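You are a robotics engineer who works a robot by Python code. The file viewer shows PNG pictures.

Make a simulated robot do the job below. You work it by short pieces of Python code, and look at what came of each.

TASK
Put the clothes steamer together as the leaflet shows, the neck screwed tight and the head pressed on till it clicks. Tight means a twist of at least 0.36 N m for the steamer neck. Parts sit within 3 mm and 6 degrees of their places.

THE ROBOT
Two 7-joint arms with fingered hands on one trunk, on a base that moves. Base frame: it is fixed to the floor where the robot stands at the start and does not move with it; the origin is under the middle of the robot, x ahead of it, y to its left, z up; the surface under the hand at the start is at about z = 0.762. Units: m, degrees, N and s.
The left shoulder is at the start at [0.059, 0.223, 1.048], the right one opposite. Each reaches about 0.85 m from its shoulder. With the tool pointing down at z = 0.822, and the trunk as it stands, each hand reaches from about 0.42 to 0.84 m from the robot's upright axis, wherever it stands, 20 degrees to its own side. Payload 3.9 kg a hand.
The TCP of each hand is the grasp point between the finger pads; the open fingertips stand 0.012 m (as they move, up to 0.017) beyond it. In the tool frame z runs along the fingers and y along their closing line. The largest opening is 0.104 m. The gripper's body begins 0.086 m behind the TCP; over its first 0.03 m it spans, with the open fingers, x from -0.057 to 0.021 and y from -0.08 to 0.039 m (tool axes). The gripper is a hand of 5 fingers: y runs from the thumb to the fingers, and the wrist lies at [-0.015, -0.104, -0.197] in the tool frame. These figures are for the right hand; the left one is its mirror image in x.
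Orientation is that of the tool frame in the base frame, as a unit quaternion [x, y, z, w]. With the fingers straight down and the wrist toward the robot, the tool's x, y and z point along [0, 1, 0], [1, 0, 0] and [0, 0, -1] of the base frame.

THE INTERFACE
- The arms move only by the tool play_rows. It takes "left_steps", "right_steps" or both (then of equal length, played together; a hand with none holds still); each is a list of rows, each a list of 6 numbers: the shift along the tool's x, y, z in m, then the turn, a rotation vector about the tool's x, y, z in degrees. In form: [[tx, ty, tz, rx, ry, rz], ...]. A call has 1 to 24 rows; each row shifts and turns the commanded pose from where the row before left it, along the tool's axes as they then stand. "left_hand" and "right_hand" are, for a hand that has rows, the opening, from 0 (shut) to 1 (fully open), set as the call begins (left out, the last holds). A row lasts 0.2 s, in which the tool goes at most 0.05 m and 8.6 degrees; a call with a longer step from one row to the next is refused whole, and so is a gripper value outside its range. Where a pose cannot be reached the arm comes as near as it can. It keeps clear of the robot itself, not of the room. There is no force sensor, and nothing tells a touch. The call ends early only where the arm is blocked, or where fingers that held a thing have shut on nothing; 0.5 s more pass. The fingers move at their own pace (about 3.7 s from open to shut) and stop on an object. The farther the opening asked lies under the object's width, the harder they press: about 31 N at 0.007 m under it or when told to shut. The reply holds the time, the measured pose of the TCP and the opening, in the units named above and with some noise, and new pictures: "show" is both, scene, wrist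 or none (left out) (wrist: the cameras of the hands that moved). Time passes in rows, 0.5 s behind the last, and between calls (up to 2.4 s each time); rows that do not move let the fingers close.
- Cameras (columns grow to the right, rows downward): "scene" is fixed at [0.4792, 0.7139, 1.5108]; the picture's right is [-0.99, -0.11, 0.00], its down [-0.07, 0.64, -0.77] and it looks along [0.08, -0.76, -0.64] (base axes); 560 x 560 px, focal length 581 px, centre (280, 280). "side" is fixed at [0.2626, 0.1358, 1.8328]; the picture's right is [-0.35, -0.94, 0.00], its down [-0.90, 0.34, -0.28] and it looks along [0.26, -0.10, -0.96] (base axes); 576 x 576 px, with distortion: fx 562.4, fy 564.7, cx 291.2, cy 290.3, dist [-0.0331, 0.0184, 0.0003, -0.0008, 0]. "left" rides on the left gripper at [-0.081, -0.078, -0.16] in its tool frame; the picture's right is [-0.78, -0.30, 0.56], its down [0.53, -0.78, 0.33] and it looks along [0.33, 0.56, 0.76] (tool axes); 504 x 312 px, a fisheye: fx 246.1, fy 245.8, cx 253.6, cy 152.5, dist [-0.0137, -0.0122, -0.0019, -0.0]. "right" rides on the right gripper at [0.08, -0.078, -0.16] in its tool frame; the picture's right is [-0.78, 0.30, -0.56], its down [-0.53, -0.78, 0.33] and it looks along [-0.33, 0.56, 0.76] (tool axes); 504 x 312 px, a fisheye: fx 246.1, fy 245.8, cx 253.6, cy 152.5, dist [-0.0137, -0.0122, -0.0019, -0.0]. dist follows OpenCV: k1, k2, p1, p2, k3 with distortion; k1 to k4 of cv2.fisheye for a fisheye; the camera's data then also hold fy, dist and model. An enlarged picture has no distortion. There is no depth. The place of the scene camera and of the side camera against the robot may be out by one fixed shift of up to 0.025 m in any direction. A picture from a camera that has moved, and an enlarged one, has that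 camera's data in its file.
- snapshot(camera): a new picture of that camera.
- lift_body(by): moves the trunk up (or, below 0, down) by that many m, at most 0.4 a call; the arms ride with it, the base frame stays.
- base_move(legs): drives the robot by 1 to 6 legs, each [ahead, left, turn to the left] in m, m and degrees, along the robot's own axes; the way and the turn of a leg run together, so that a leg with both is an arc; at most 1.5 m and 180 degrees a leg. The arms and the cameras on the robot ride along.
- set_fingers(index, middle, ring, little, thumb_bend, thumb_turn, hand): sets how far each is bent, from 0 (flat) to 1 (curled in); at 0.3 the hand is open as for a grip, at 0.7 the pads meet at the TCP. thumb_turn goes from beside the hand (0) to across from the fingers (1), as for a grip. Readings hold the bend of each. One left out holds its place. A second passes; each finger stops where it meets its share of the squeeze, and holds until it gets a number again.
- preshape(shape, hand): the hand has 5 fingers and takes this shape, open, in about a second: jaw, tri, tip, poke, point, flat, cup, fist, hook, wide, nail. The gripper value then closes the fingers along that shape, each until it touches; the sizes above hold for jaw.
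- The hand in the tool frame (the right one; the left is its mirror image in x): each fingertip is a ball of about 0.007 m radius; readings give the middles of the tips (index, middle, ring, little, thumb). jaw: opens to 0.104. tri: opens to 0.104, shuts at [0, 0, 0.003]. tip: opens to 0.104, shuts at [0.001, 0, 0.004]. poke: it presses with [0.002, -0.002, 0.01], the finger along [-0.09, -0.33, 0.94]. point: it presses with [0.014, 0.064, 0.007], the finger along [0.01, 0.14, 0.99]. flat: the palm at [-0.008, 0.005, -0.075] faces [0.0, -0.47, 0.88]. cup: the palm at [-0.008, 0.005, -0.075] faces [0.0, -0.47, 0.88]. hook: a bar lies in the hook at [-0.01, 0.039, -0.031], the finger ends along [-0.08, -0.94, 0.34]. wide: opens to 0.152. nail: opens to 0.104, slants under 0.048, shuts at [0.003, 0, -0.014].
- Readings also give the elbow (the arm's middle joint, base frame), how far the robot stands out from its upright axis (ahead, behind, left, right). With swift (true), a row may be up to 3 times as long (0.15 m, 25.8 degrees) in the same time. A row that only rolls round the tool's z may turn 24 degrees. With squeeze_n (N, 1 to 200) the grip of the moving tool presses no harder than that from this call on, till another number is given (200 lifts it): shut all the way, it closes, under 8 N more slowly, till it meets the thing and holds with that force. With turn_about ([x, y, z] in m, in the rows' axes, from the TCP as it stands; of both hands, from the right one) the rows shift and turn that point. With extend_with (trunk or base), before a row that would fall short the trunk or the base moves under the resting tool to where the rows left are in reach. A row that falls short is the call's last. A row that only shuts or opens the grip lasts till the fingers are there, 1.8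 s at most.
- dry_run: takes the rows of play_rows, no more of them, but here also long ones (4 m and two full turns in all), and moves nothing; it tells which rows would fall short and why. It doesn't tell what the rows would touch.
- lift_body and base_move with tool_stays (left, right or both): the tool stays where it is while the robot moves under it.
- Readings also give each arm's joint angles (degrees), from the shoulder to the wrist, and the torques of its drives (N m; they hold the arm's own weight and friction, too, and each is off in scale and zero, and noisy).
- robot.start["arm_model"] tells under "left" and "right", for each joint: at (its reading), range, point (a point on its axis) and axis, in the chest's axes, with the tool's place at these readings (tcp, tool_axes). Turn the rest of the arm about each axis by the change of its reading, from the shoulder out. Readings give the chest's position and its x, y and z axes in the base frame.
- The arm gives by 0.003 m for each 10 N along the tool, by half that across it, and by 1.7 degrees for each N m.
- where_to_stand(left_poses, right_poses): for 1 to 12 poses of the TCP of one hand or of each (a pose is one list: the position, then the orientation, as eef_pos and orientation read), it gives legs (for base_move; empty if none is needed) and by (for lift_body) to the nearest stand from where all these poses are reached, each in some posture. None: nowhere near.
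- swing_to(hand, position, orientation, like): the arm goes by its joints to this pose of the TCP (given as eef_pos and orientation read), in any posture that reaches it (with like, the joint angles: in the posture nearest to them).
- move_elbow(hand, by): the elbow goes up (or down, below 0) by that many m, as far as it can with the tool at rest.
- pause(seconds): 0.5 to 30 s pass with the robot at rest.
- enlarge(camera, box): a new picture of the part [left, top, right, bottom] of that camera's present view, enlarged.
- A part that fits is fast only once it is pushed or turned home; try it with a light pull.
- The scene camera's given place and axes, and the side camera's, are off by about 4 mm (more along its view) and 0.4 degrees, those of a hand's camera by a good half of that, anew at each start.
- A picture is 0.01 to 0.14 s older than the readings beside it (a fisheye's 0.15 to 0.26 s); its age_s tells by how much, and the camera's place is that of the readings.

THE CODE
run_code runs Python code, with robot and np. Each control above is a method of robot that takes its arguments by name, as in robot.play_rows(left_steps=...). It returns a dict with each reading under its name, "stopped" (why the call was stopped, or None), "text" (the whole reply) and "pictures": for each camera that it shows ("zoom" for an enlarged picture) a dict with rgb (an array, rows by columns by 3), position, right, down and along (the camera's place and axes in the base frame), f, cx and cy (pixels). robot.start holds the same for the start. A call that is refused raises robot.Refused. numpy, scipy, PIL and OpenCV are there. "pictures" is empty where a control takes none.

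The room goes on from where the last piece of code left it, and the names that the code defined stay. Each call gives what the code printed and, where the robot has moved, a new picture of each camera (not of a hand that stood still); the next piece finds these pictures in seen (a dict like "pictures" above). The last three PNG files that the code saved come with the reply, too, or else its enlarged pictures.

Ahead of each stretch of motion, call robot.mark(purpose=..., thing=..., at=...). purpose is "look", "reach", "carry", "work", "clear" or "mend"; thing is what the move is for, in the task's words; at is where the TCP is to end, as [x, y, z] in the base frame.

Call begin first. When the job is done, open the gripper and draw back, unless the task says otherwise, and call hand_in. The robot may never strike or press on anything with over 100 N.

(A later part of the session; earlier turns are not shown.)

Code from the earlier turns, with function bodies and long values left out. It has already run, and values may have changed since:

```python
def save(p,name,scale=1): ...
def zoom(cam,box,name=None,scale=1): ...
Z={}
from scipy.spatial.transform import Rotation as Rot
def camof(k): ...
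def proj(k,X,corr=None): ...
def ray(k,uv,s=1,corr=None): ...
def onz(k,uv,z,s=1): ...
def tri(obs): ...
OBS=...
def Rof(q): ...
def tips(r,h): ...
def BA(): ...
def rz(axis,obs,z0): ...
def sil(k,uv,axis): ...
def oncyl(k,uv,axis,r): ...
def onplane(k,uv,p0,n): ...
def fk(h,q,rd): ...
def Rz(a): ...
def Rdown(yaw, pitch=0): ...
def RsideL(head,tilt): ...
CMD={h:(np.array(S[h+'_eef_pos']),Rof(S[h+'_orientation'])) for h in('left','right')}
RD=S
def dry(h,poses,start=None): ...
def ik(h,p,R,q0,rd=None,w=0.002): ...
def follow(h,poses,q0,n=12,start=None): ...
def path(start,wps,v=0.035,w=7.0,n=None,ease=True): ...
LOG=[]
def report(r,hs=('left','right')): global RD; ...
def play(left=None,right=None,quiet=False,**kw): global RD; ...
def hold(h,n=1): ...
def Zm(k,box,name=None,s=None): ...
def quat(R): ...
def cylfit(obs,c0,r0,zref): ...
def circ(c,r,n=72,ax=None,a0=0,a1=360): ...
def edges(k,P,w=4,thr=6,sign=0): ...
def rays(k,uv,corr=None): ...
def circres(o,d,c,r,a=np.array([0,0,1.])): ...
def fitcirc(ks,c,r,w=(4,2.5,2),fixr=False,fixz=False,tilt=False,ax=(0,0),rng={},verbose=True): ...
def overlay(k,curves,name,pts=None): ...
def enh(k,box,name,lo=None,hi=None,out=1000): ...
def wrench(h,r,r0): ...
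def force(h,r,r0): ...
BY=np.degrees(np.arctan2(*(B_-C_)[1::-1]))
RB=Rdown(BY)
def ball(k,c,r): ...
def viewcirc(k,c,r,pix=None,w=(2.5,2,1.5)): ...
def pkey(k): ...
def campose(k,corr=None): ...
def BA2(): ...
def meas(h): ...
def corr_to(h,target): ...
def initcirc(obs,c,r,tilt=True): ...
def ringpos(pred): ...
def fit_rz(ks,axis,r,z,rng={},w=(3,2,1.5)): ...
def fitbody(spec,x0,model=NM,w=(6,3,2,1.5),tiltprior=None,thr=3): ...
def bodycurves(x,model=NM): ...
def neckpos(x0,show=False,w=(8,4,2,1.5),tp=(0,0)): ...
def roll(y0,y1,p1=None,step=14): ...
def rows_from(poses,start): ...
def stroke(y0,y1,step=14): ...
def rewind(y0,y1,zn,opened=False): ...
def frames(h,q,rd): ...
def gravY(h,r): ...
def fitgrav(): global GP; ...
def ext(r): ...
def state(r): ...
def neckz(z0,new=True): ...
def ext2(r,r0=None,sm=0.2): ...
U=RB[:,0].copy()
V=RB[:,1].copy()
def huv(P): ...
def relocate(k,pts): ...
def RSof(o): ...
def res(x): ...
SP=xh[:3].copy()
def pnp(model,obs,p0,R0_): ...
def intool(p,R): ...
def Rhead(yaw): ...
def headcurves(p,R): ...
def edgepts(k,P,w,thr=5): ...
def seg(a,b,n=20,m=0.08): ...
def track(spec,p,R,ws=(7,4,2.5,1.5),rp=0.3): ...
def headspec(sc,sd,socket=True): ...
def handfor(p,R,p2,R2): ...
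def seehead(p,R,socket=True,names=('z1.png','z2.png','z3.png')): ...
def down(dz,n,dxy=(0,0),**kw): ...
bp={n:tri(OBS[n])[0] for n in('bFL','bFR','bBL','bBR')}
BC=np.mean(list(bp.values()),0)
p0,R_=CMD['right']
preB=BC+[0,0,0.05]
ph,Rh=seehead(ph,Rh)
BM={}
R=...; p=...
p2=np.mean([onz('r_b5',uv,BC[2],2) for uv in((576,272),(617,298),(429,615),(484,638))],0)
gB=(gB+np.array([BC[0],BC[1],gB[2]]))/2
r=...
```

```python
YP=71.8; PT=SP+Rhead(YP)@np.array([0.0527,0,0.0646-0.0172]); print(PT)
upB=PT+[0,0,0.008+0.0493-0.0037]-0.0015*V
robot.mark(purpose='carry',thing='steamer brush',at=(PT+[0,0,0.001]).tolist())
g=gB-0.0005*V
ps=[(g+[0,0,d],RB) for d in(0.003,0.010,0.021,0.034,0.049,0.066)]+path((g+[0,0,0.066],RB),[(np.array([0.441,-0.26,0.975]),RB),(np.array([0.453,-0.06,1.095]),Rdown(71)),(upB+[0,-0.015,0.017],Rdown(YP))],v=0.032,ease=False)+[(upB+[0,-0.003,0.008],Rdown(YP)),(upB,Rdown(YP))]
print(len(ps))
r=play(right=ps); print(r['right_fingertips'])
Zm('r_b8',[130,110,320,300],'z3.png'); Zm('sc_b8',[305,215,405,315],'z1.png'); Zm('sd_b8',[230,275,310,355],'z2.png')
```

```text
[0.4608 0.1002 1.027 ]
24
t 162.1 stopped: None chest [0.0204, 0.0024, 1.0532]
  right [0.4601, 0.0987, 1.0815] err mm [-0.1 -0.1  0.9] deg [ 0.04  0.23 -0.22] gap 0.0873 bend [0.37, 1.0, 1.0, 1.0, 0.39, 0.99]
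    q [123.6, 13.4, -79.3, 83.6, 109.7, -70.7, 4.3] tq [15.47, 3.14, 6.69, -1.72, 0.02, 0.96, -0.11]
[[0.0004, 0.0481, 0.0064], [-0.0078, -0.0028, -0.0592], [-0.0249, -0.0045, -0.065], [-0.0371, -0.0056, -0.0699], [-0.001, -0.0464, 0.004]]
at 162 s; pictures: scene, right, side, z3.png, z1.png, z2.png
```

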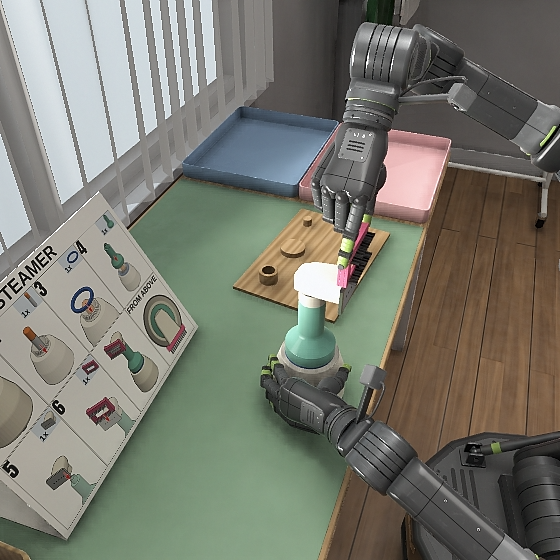

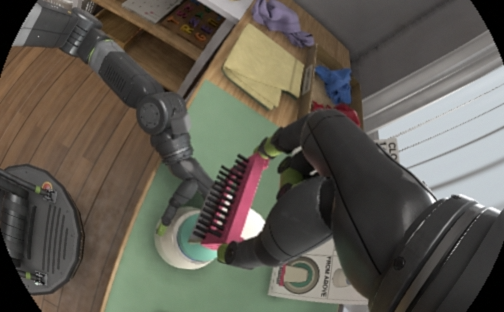

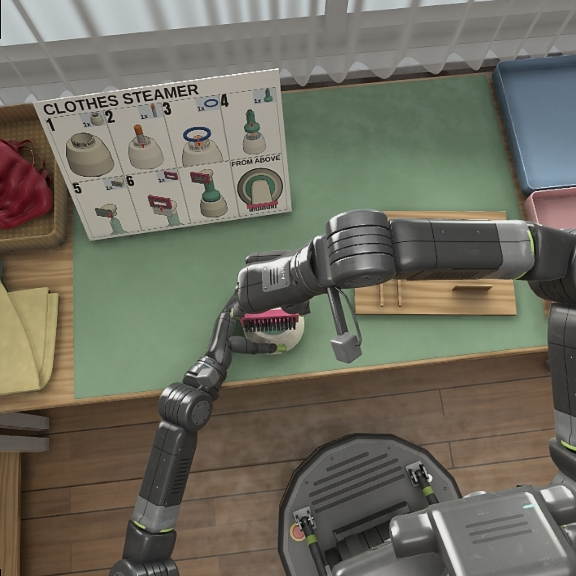

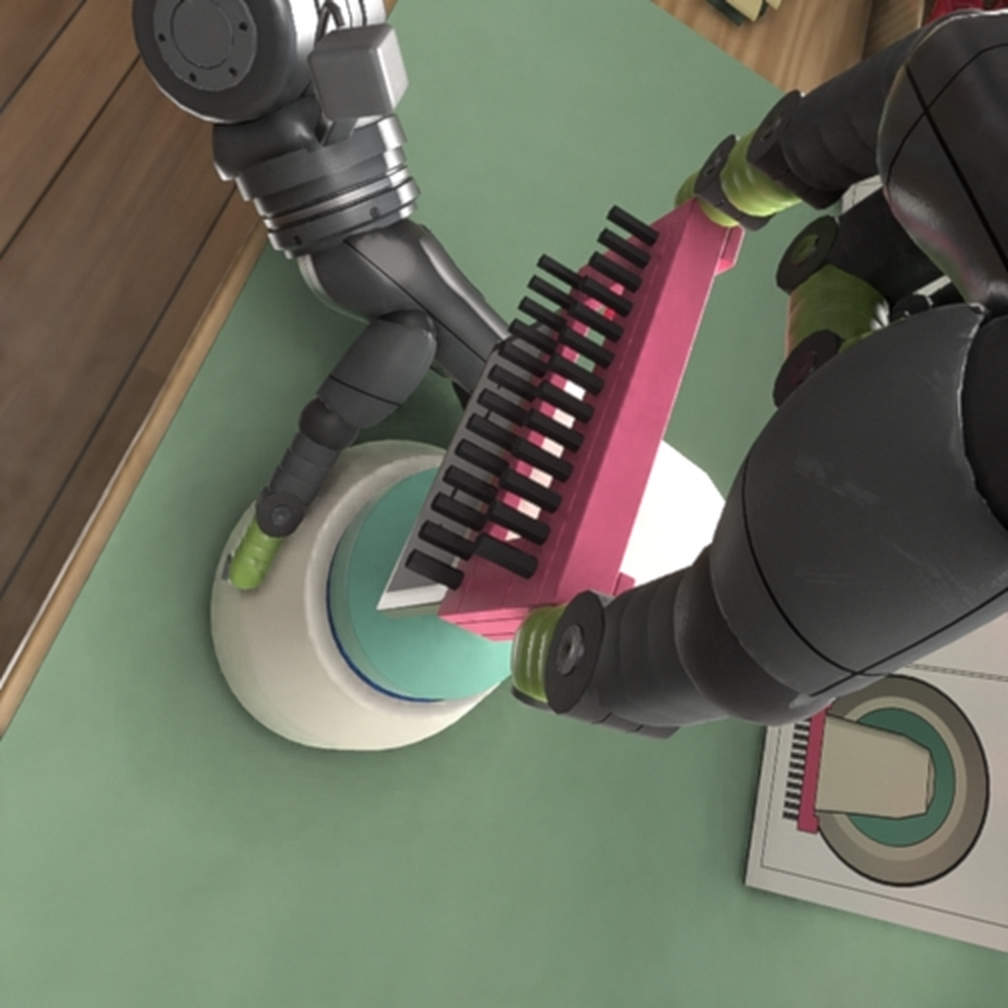

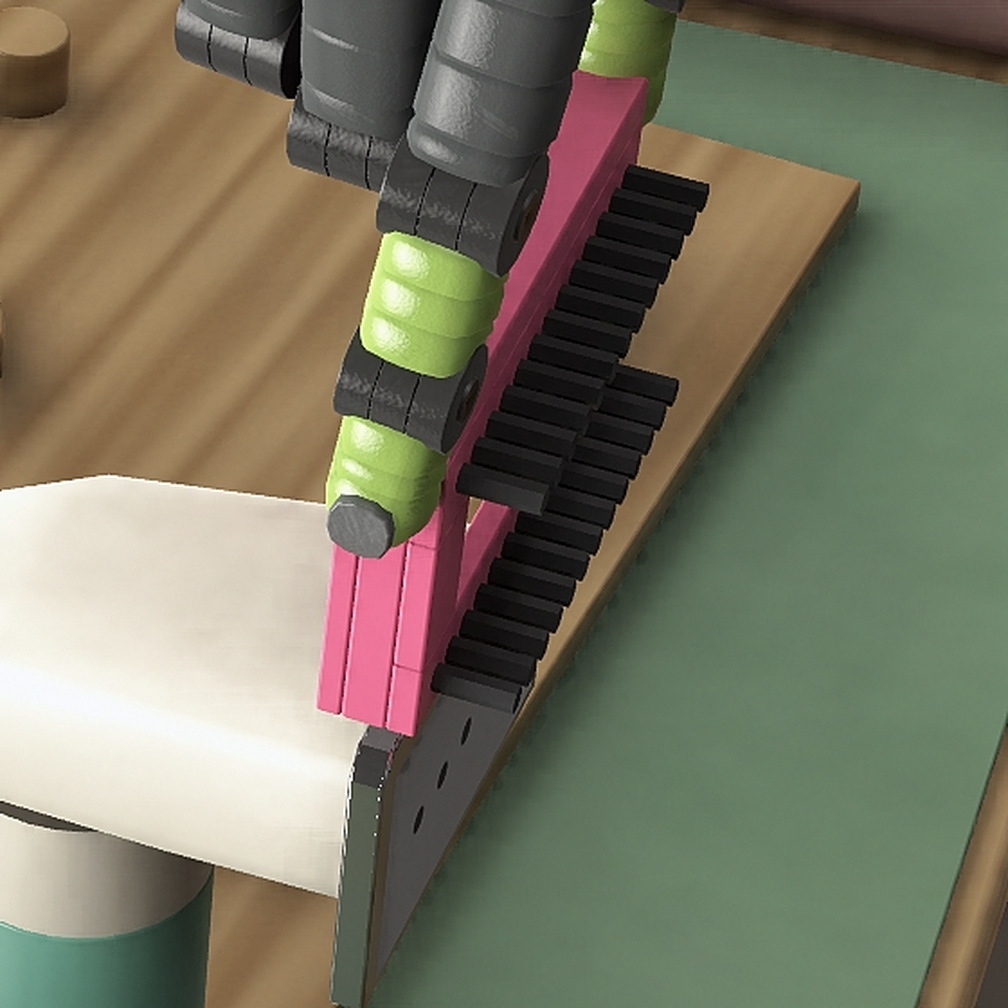

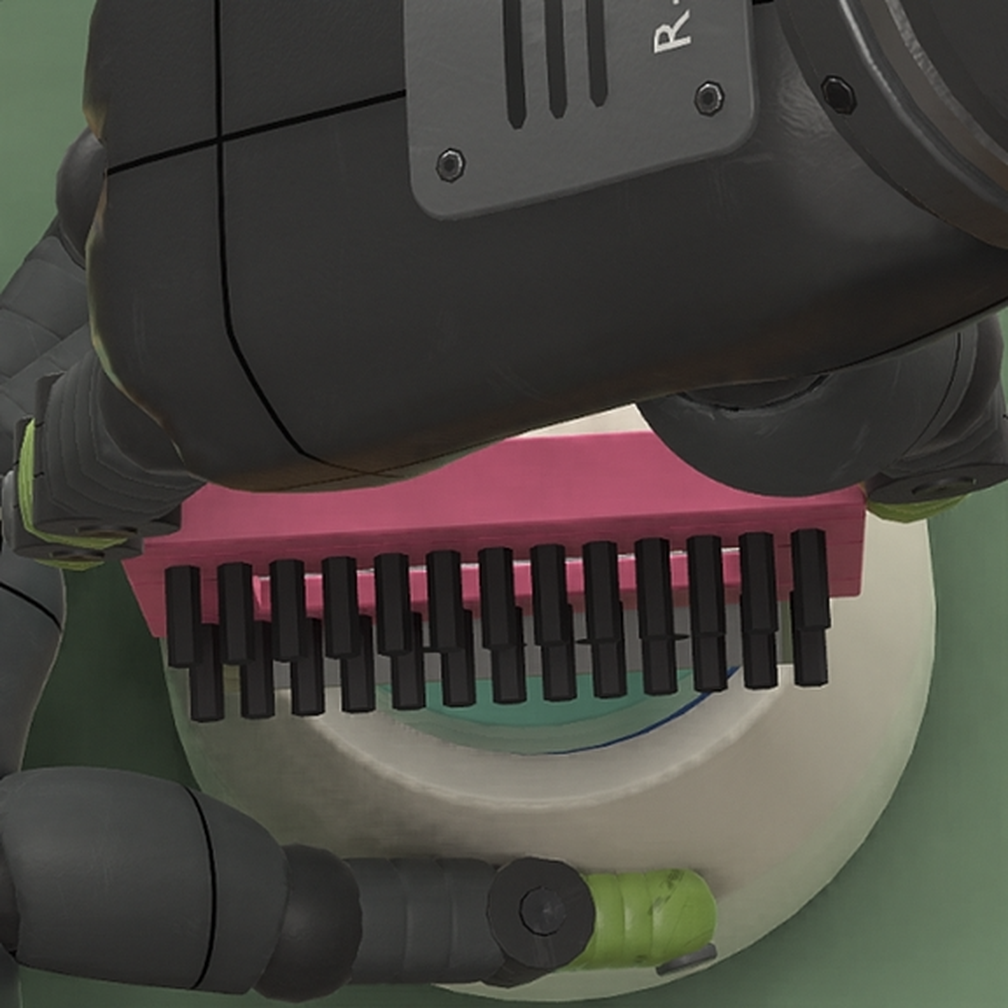

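```python
Zm('l_b8',[440,0,504,60],'z1.png'); print({k:v for k,v in Z['l_b8'].items() if k in('f','cx','cy')})
save(Z['sc_p'],'z2.png',1.8); save(Z['sd_p'],'z3.png',1.75)
pb,Rb=pnp(BM,{'sc_b8':{'FR':(648,78),'FLb':(414,736),'BLb':(317,711)},'sd_b8':{'FR':(866,500),'FRb':(860,595),'FLb':(152,637)}},PT+[0,0,0.058],Rhead(YP)); intool(pb,Rb)
p,R=pnp(BM,{'r_b8':{'FL':(695,196),'BL':(745,227),'FRb':(438,616),'LipR':(635,579)}},pb,Rb); intool(p,R)
print(((pb+Rb@[0,0,-0.0493])-PT)@Rhead(YP)*1000,np.degrees(Rot.from_matrix(Rhead(YP).T@Rb).as_rotvec()))
```

```text
{'f': 309.9, 'cx': -160.7, 'cy': 664.3}
pnp resid [0.34 0.04 0.3  0.25 0.05 0.19]
in tool [ 0.4  0.9 -3.8] [ 0.16 -1.02 -1.08]
pnp resid [0.18 0.17 0.03 0.01]
in tool [-0.9  0.8 -4.6] [-0.03 -1.74 -0.54]
[-0.1836  0.9157  9.0159] [0.1962 0.7925 0.8599]
at 162 s; pictures: z1.png, z2.png, z3.png
```

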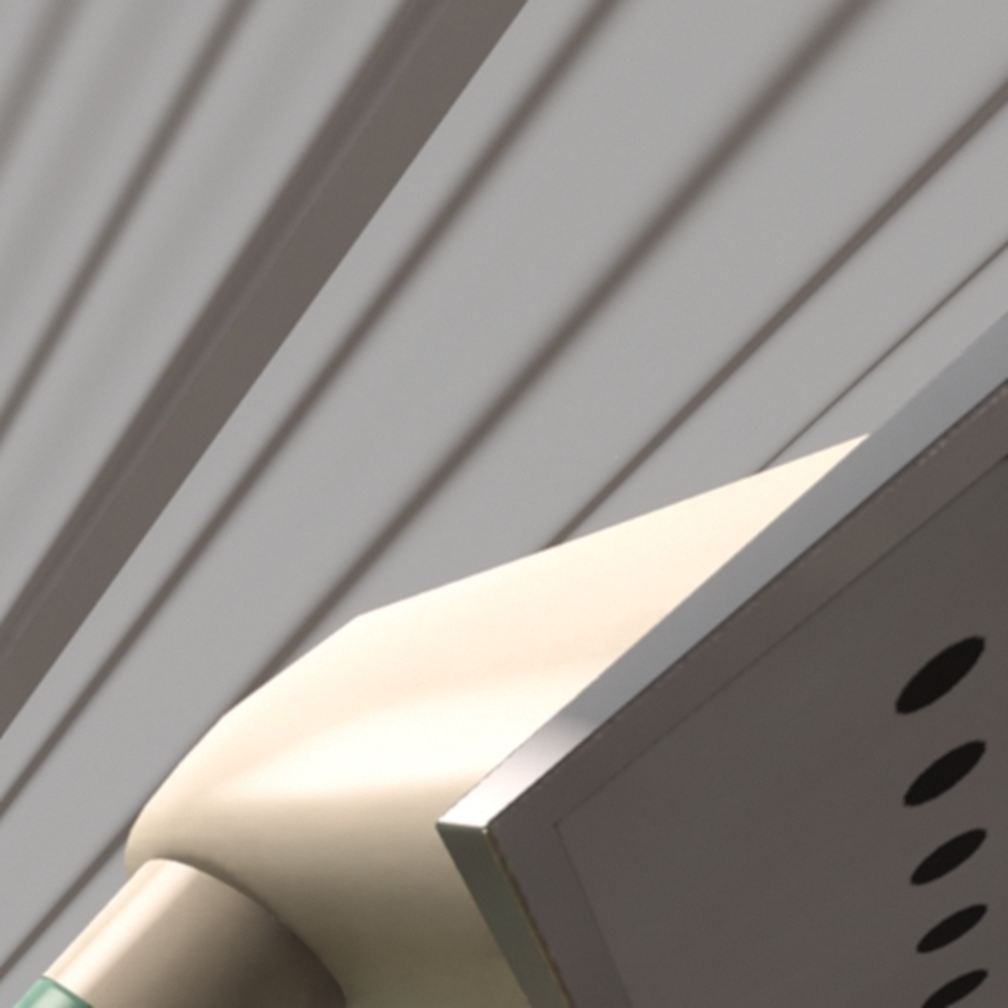

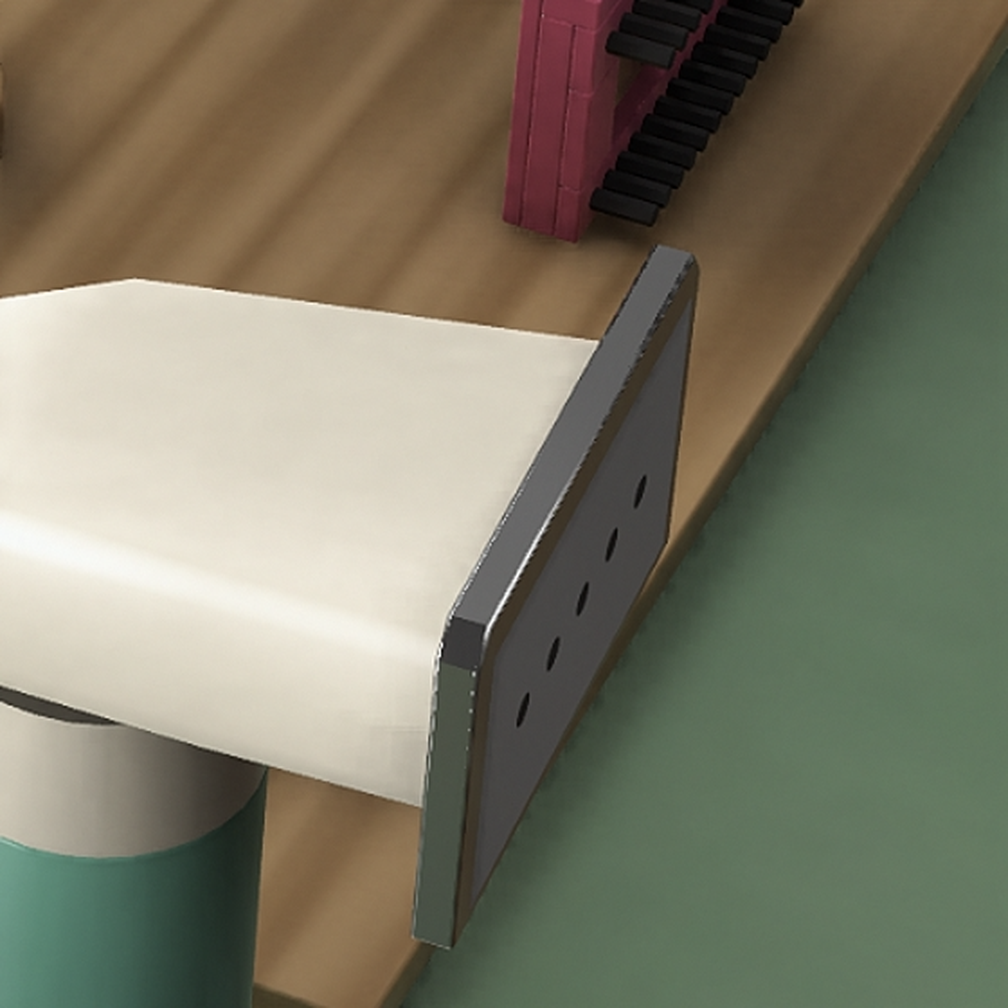

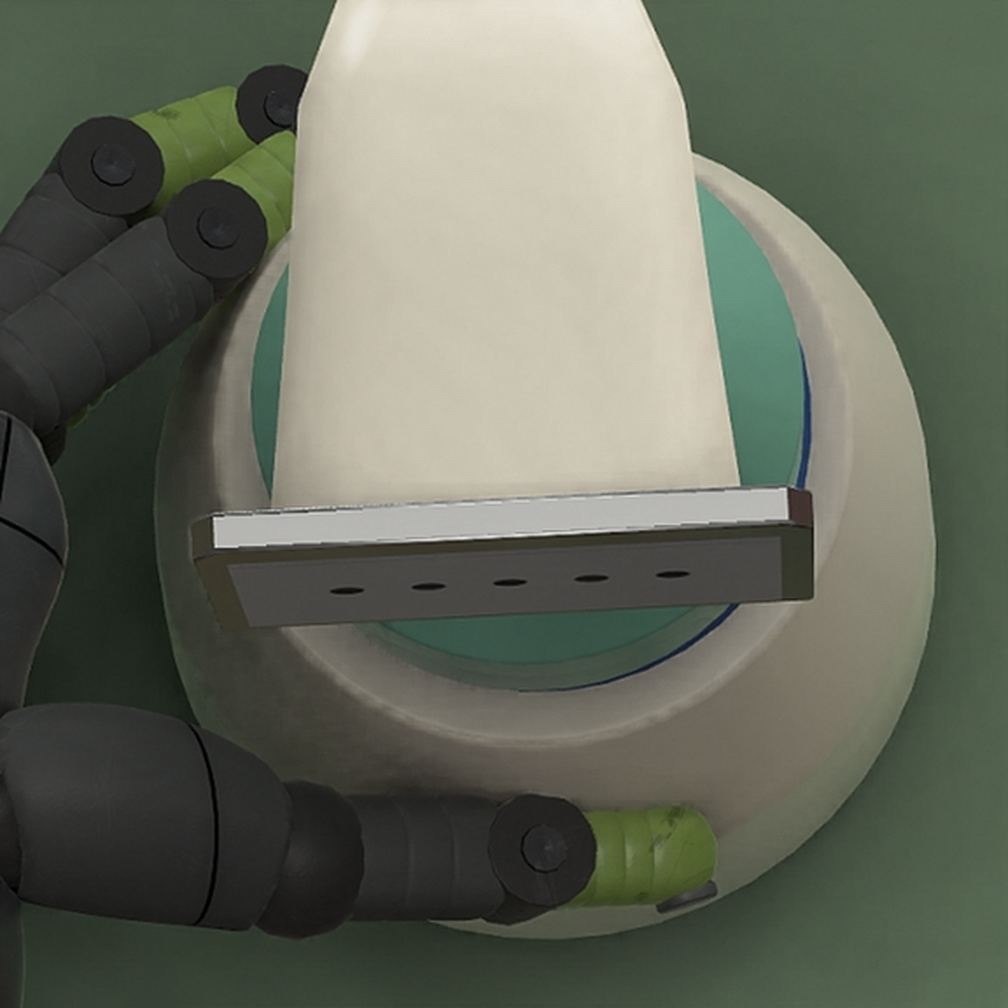

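```python
PL,e1=tri({'sc_p':(470,621),'sd_p':(213,531)}); PR,e2=tri({'sc_p':(675,248.5),'sd_p':(787.5,504.5)}); print(PL,PR,e1,e2,np.linalg.norm(PL-PR))
PT=(PL+PR)/2; YP=np.degrees(np.arctan2(*(PL-PR)[1::-1])); print(PT,YP)
def brspec(sc,sd):
    return [(sc,seg(BM['BLb'],(-0.0065,-0.0414,-0.022),20)),(sc,seg(BM['BLb'],BM['FLb'],16)),(sc,seg(BM['FLb'],(0.0065,-0.0414,-0.018),20)),(sc,seg(BM['FR'],BM['MR'],14,.15)),(sc,seg(BM['FR'],(0.0065,0.0414,-0.013),14,.1)),
            (sd,seg(BM['FL'],BM['FR'],30)),(sd,seg((-0.003,0.003,0),(-0.003,0.017,0),12)),(sd,seg(BM['FR'],BM['FRb'],20,.15)),(sd,seg(BM['FLb'],(0.0065,-0.0414,-0.012),20,.12))]
def bstate(p,R): print('brush bottom off',(((p+R@[0,0,-0.0493])-PT)@Rhead(YP)*1000).round(2),'rot',np.degrees(Rot.from_matrix(Rhead(YP).T@R).as_rotvec()).round(2))
pb,Rb=track(brspec('sc_b8','sd_b8'),pb,Rb,ws=(3,2,1.5)); bstate(pb,Rb)
def seebrush(p,R,ws=(7,4,2.5,1.5)):
    Zm('sc_b9',[305,220,405,320]); Zm('sd_b9',[230,275,310,355])
    p,R=track(brspec('sc_b9','sd_b9'),p,R,ws=ws); bstate(p,R)
    for k,nm in zip(('sc_b9','sd_b9'),('z1.png','z2.png')): overlay(k,[p+C@R.T for kk,C in brspec('sc_b9','sd_b9') if kk==k],nm)
    return p,R
tgt=PT+[0,0,0.0493+0.002]
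r=play(right=path(CMD['right'],[handfor(pb,Rb,tgt,Rhead(YP))],n=3))
pb,Rb=seebrush(tgt,Rhead(YP))
```

```text
[0.4713 0.1325 1.0263] [0.4503 0.0676 1.0268] [np.float64(0.1), np.float64(0.1)] [np.float64(0.0), np.float64(0.0)] 0.06820076696129662
[0.4608 0.1001 1.0265] 72.02664471347539
track med px 0.37 158 of 166
brush bottom off [0.07 0.7  9.23] rot [-0.11  0.71  0.48]
t 163.1 stopped: None chest [0.0204, 0.0024, 1.0532]
  right [0.4601, 0.0989, 1.0745] err mm [-1.  -0.5  1.1] deg [-0.12 -0.01 -0.07] gap 0.0873 bend [0.37, 1.0, 1.0, 1.0, 0.39, 0.99]
    q [123.0, 13.4, -79.7, 84.0, 109.2, -70.3, 5.0] tq [15.28, 1.99, 6.63, -2.52, 0.0, 1.02, -0.05]
track med px 0.23 159 of 166
brush bottom off [0.08 0.6  1.53] rot [-0.23  0.26  0.02]
at 163 s; pictures: scene, right, side, z1.png, z2.png
```

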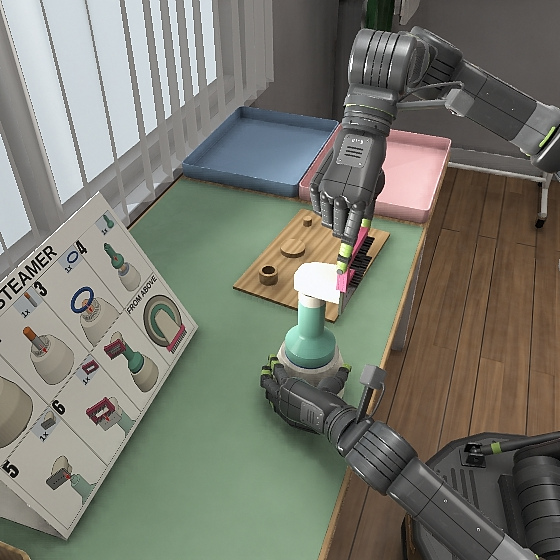

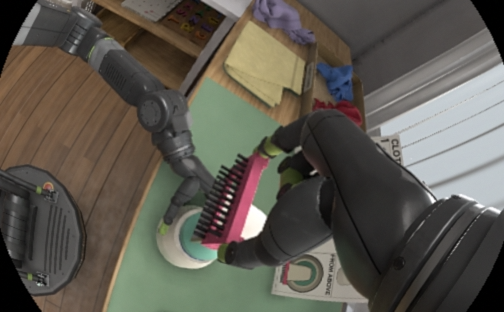

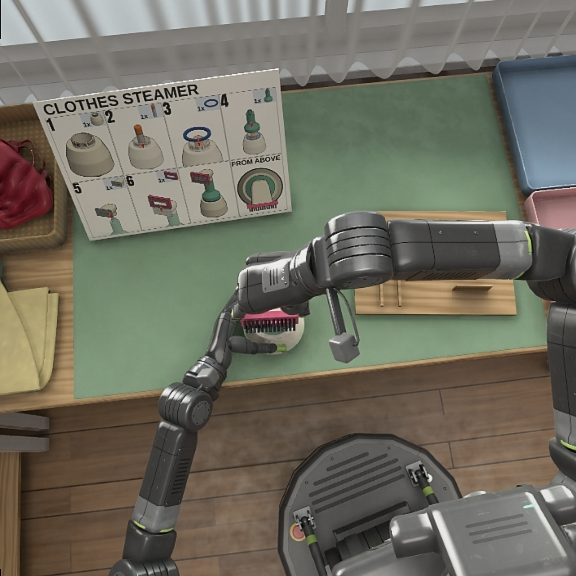

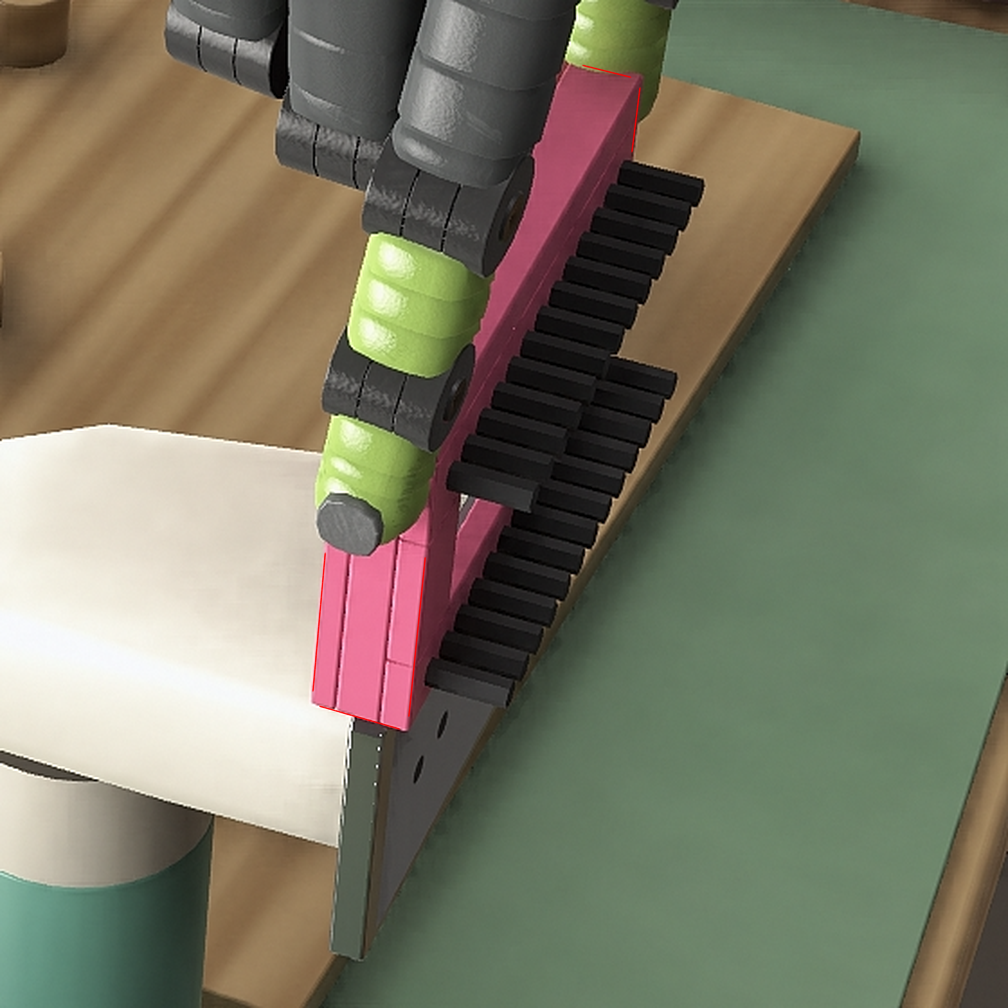

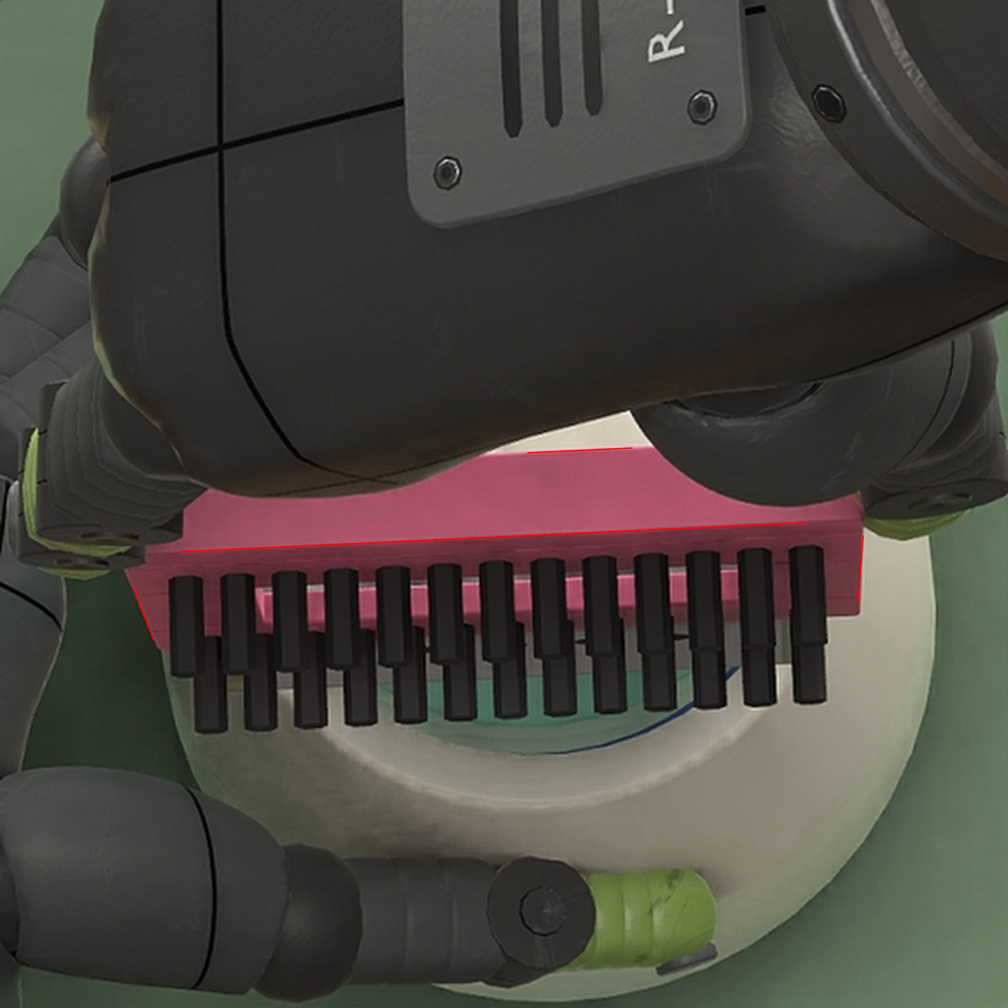

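```python
rB0=RD
robot.mark(purpose='work',thing='steamer brush',at=(CMD['right'][0]-[0,0,0.046]).tolist())
Vp=Rdown(YP)[:,1]
r=down(0.007,3,0.0005*Vp); print(ext2(r,rB0)); z0=pb[2]
pb,Rb=seebrush(pb+[0,0,r['right_eef_pos'][2]-LOG[-2]['right_eef_pos'][2]],Rb)
if z0-pb[2]>0.0052:
    r=down(0.036,7); print(ext2(r,rB0))
    pb,Rb=seebrush(pb+[0,0,r['right_eef_pos'][2]-LOG[-2]['right_eef_pos'][2]],Rb)
Zm('l_b9',[400,0,504,110],'z3.png');
```

```text
t 164.1 stopped: None chest [0.0204, 0.0024, 1.0532]
  right [0.4607, 0.098, 1.0688] err mm [-0.5 -1.9  2.4] deg [-0.12 -0.01 -0.07] gap 0.0888 bend [0.36, 1.0, 1.0, 1.0, 0.39, 0.99]
    q [122.3, 13.7, -79.9, 84.8, 108.6, -69.7, 5.2] tq [15.19, 2.93, 6.76, -1.7, -0.01, 0.97, -0.02]
(array([-1.03, -0.78, -0.39,  0.13, -0.18, -0.12]), np.float64(0.09))
track med px 0.18 151 of 166
brush bottom off [ 0.52  0.24 -5.18] rot [ 0.12 -0.6  -0.77]
t 165.8 stopped: None chest [0.0203, 0.0024, 1.0532]
  right [0.4607, 0.0989, 1.0305] err mm [-0.5 -1.   0.1] deg [-0.12 -0.01 -0.07] gap 0.0878 bend [0.37, 1.0, 1.0, 1.0, 0.39, 0.99]
    q [118.9, 15.0, -81.6, 89.2, 105.0, -66.4, 7.0] tq [15.94, 1.79, 6.67, -2.18, -0.22, 1.09, 0.01]
(array([ 0.19,  0.46, -0.15, -0.04, -0.14, -0.17]), np.float64(0.09))
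track med px 0.3 142 of 166
brush bottom off [  0.5   -0.36 -41.84] rot [-1.35 -0.31 -0.73]
at 166 s; pictures: scene, right, side, z1.png, z2.png, z3.png
```

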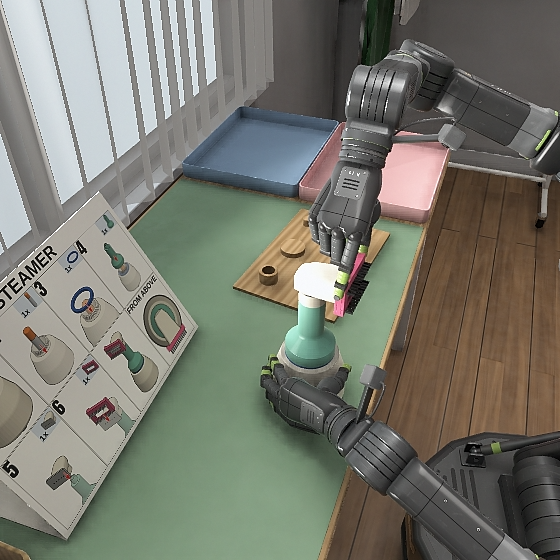

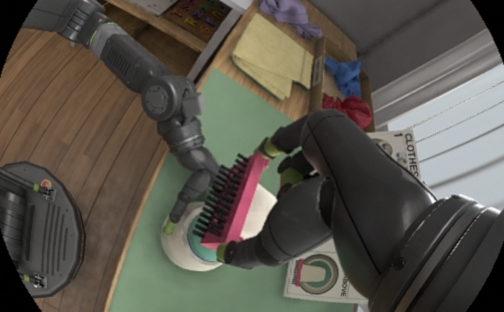

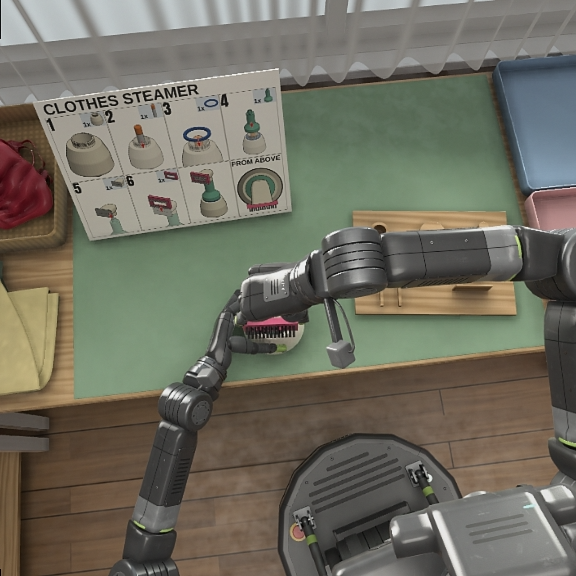

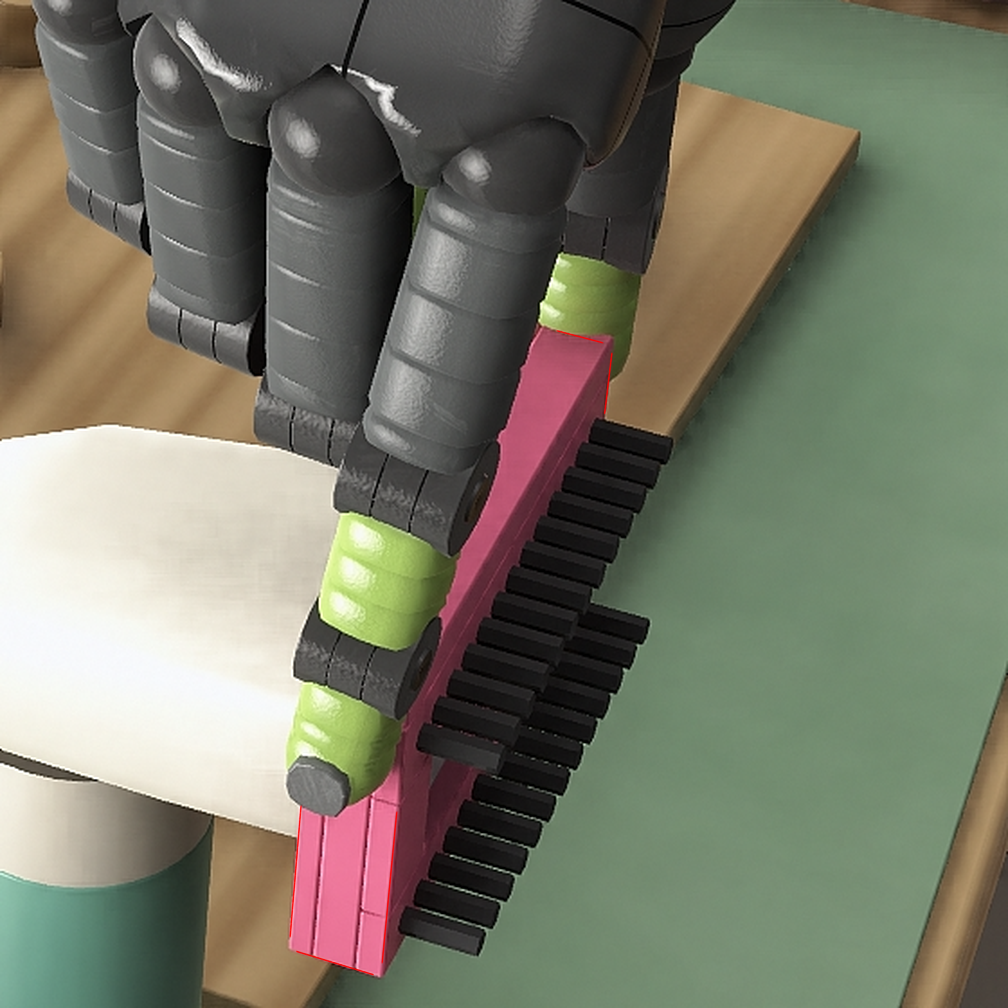

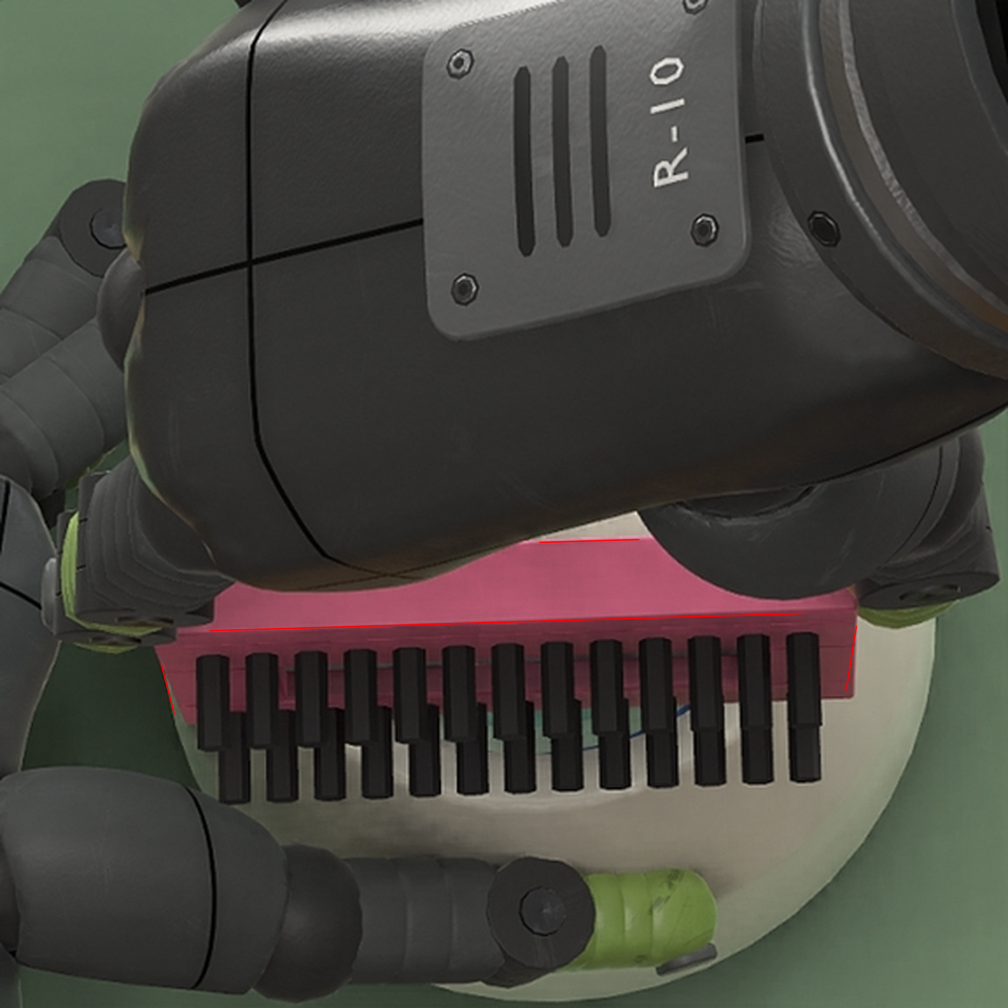

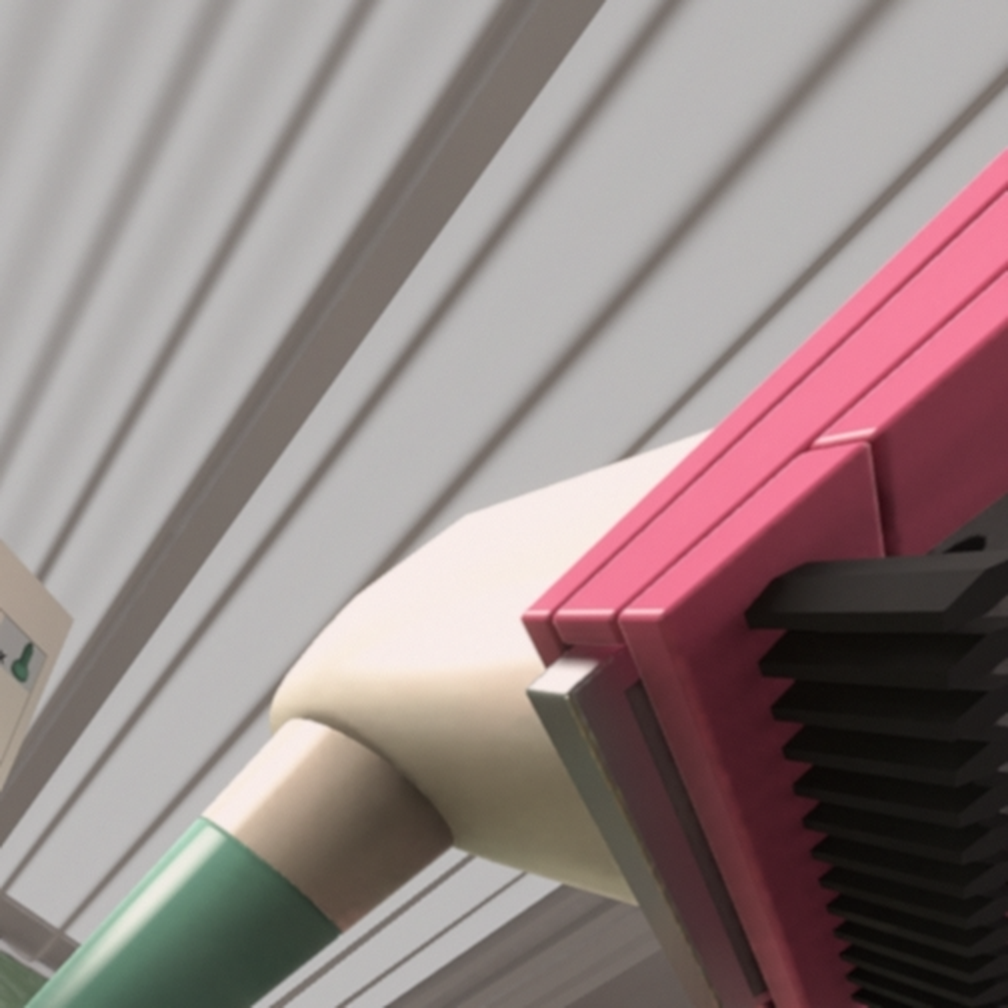

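```python
r=down(0.0065,3); print(ext2(r,rB0))
pb,Rb=seebrush(pb+[0,0,-0.002],Rb)
Zm('l_b9',[400,0,504,130],'z3.png');
```

```text
t 166.8 stopped: None chest [0.021, 0.0013, 1.0542]
  right [0.462, 0.098, 1.0274] err mm [ 0.8 -1.9  3.5] deg [-0.02 -0.14 -0.07] gap 0.0877 bend [0.37, 1.0, 1.0, 1.0, 0.39, 0.99]
    q [118.5, 15.1, -81.8, 89.5, 104.6, -66.0, 7.2] tq [13.87, 1.34, 5.25, -2.36, -0.33, 0.49, -0.14]
(array([ 1.4 , -0.43, -3.81, -0.08,  0.03,  0.01]), np.float64(0.09))
track med px 0.35 145 of 166
brush bottom off [  0.36  -0.55 -44.72] rot [-1.24  0.22 -0.91]
at 167 s; pictures: scene, right, side, z1.png, z2.png, z3.png
```

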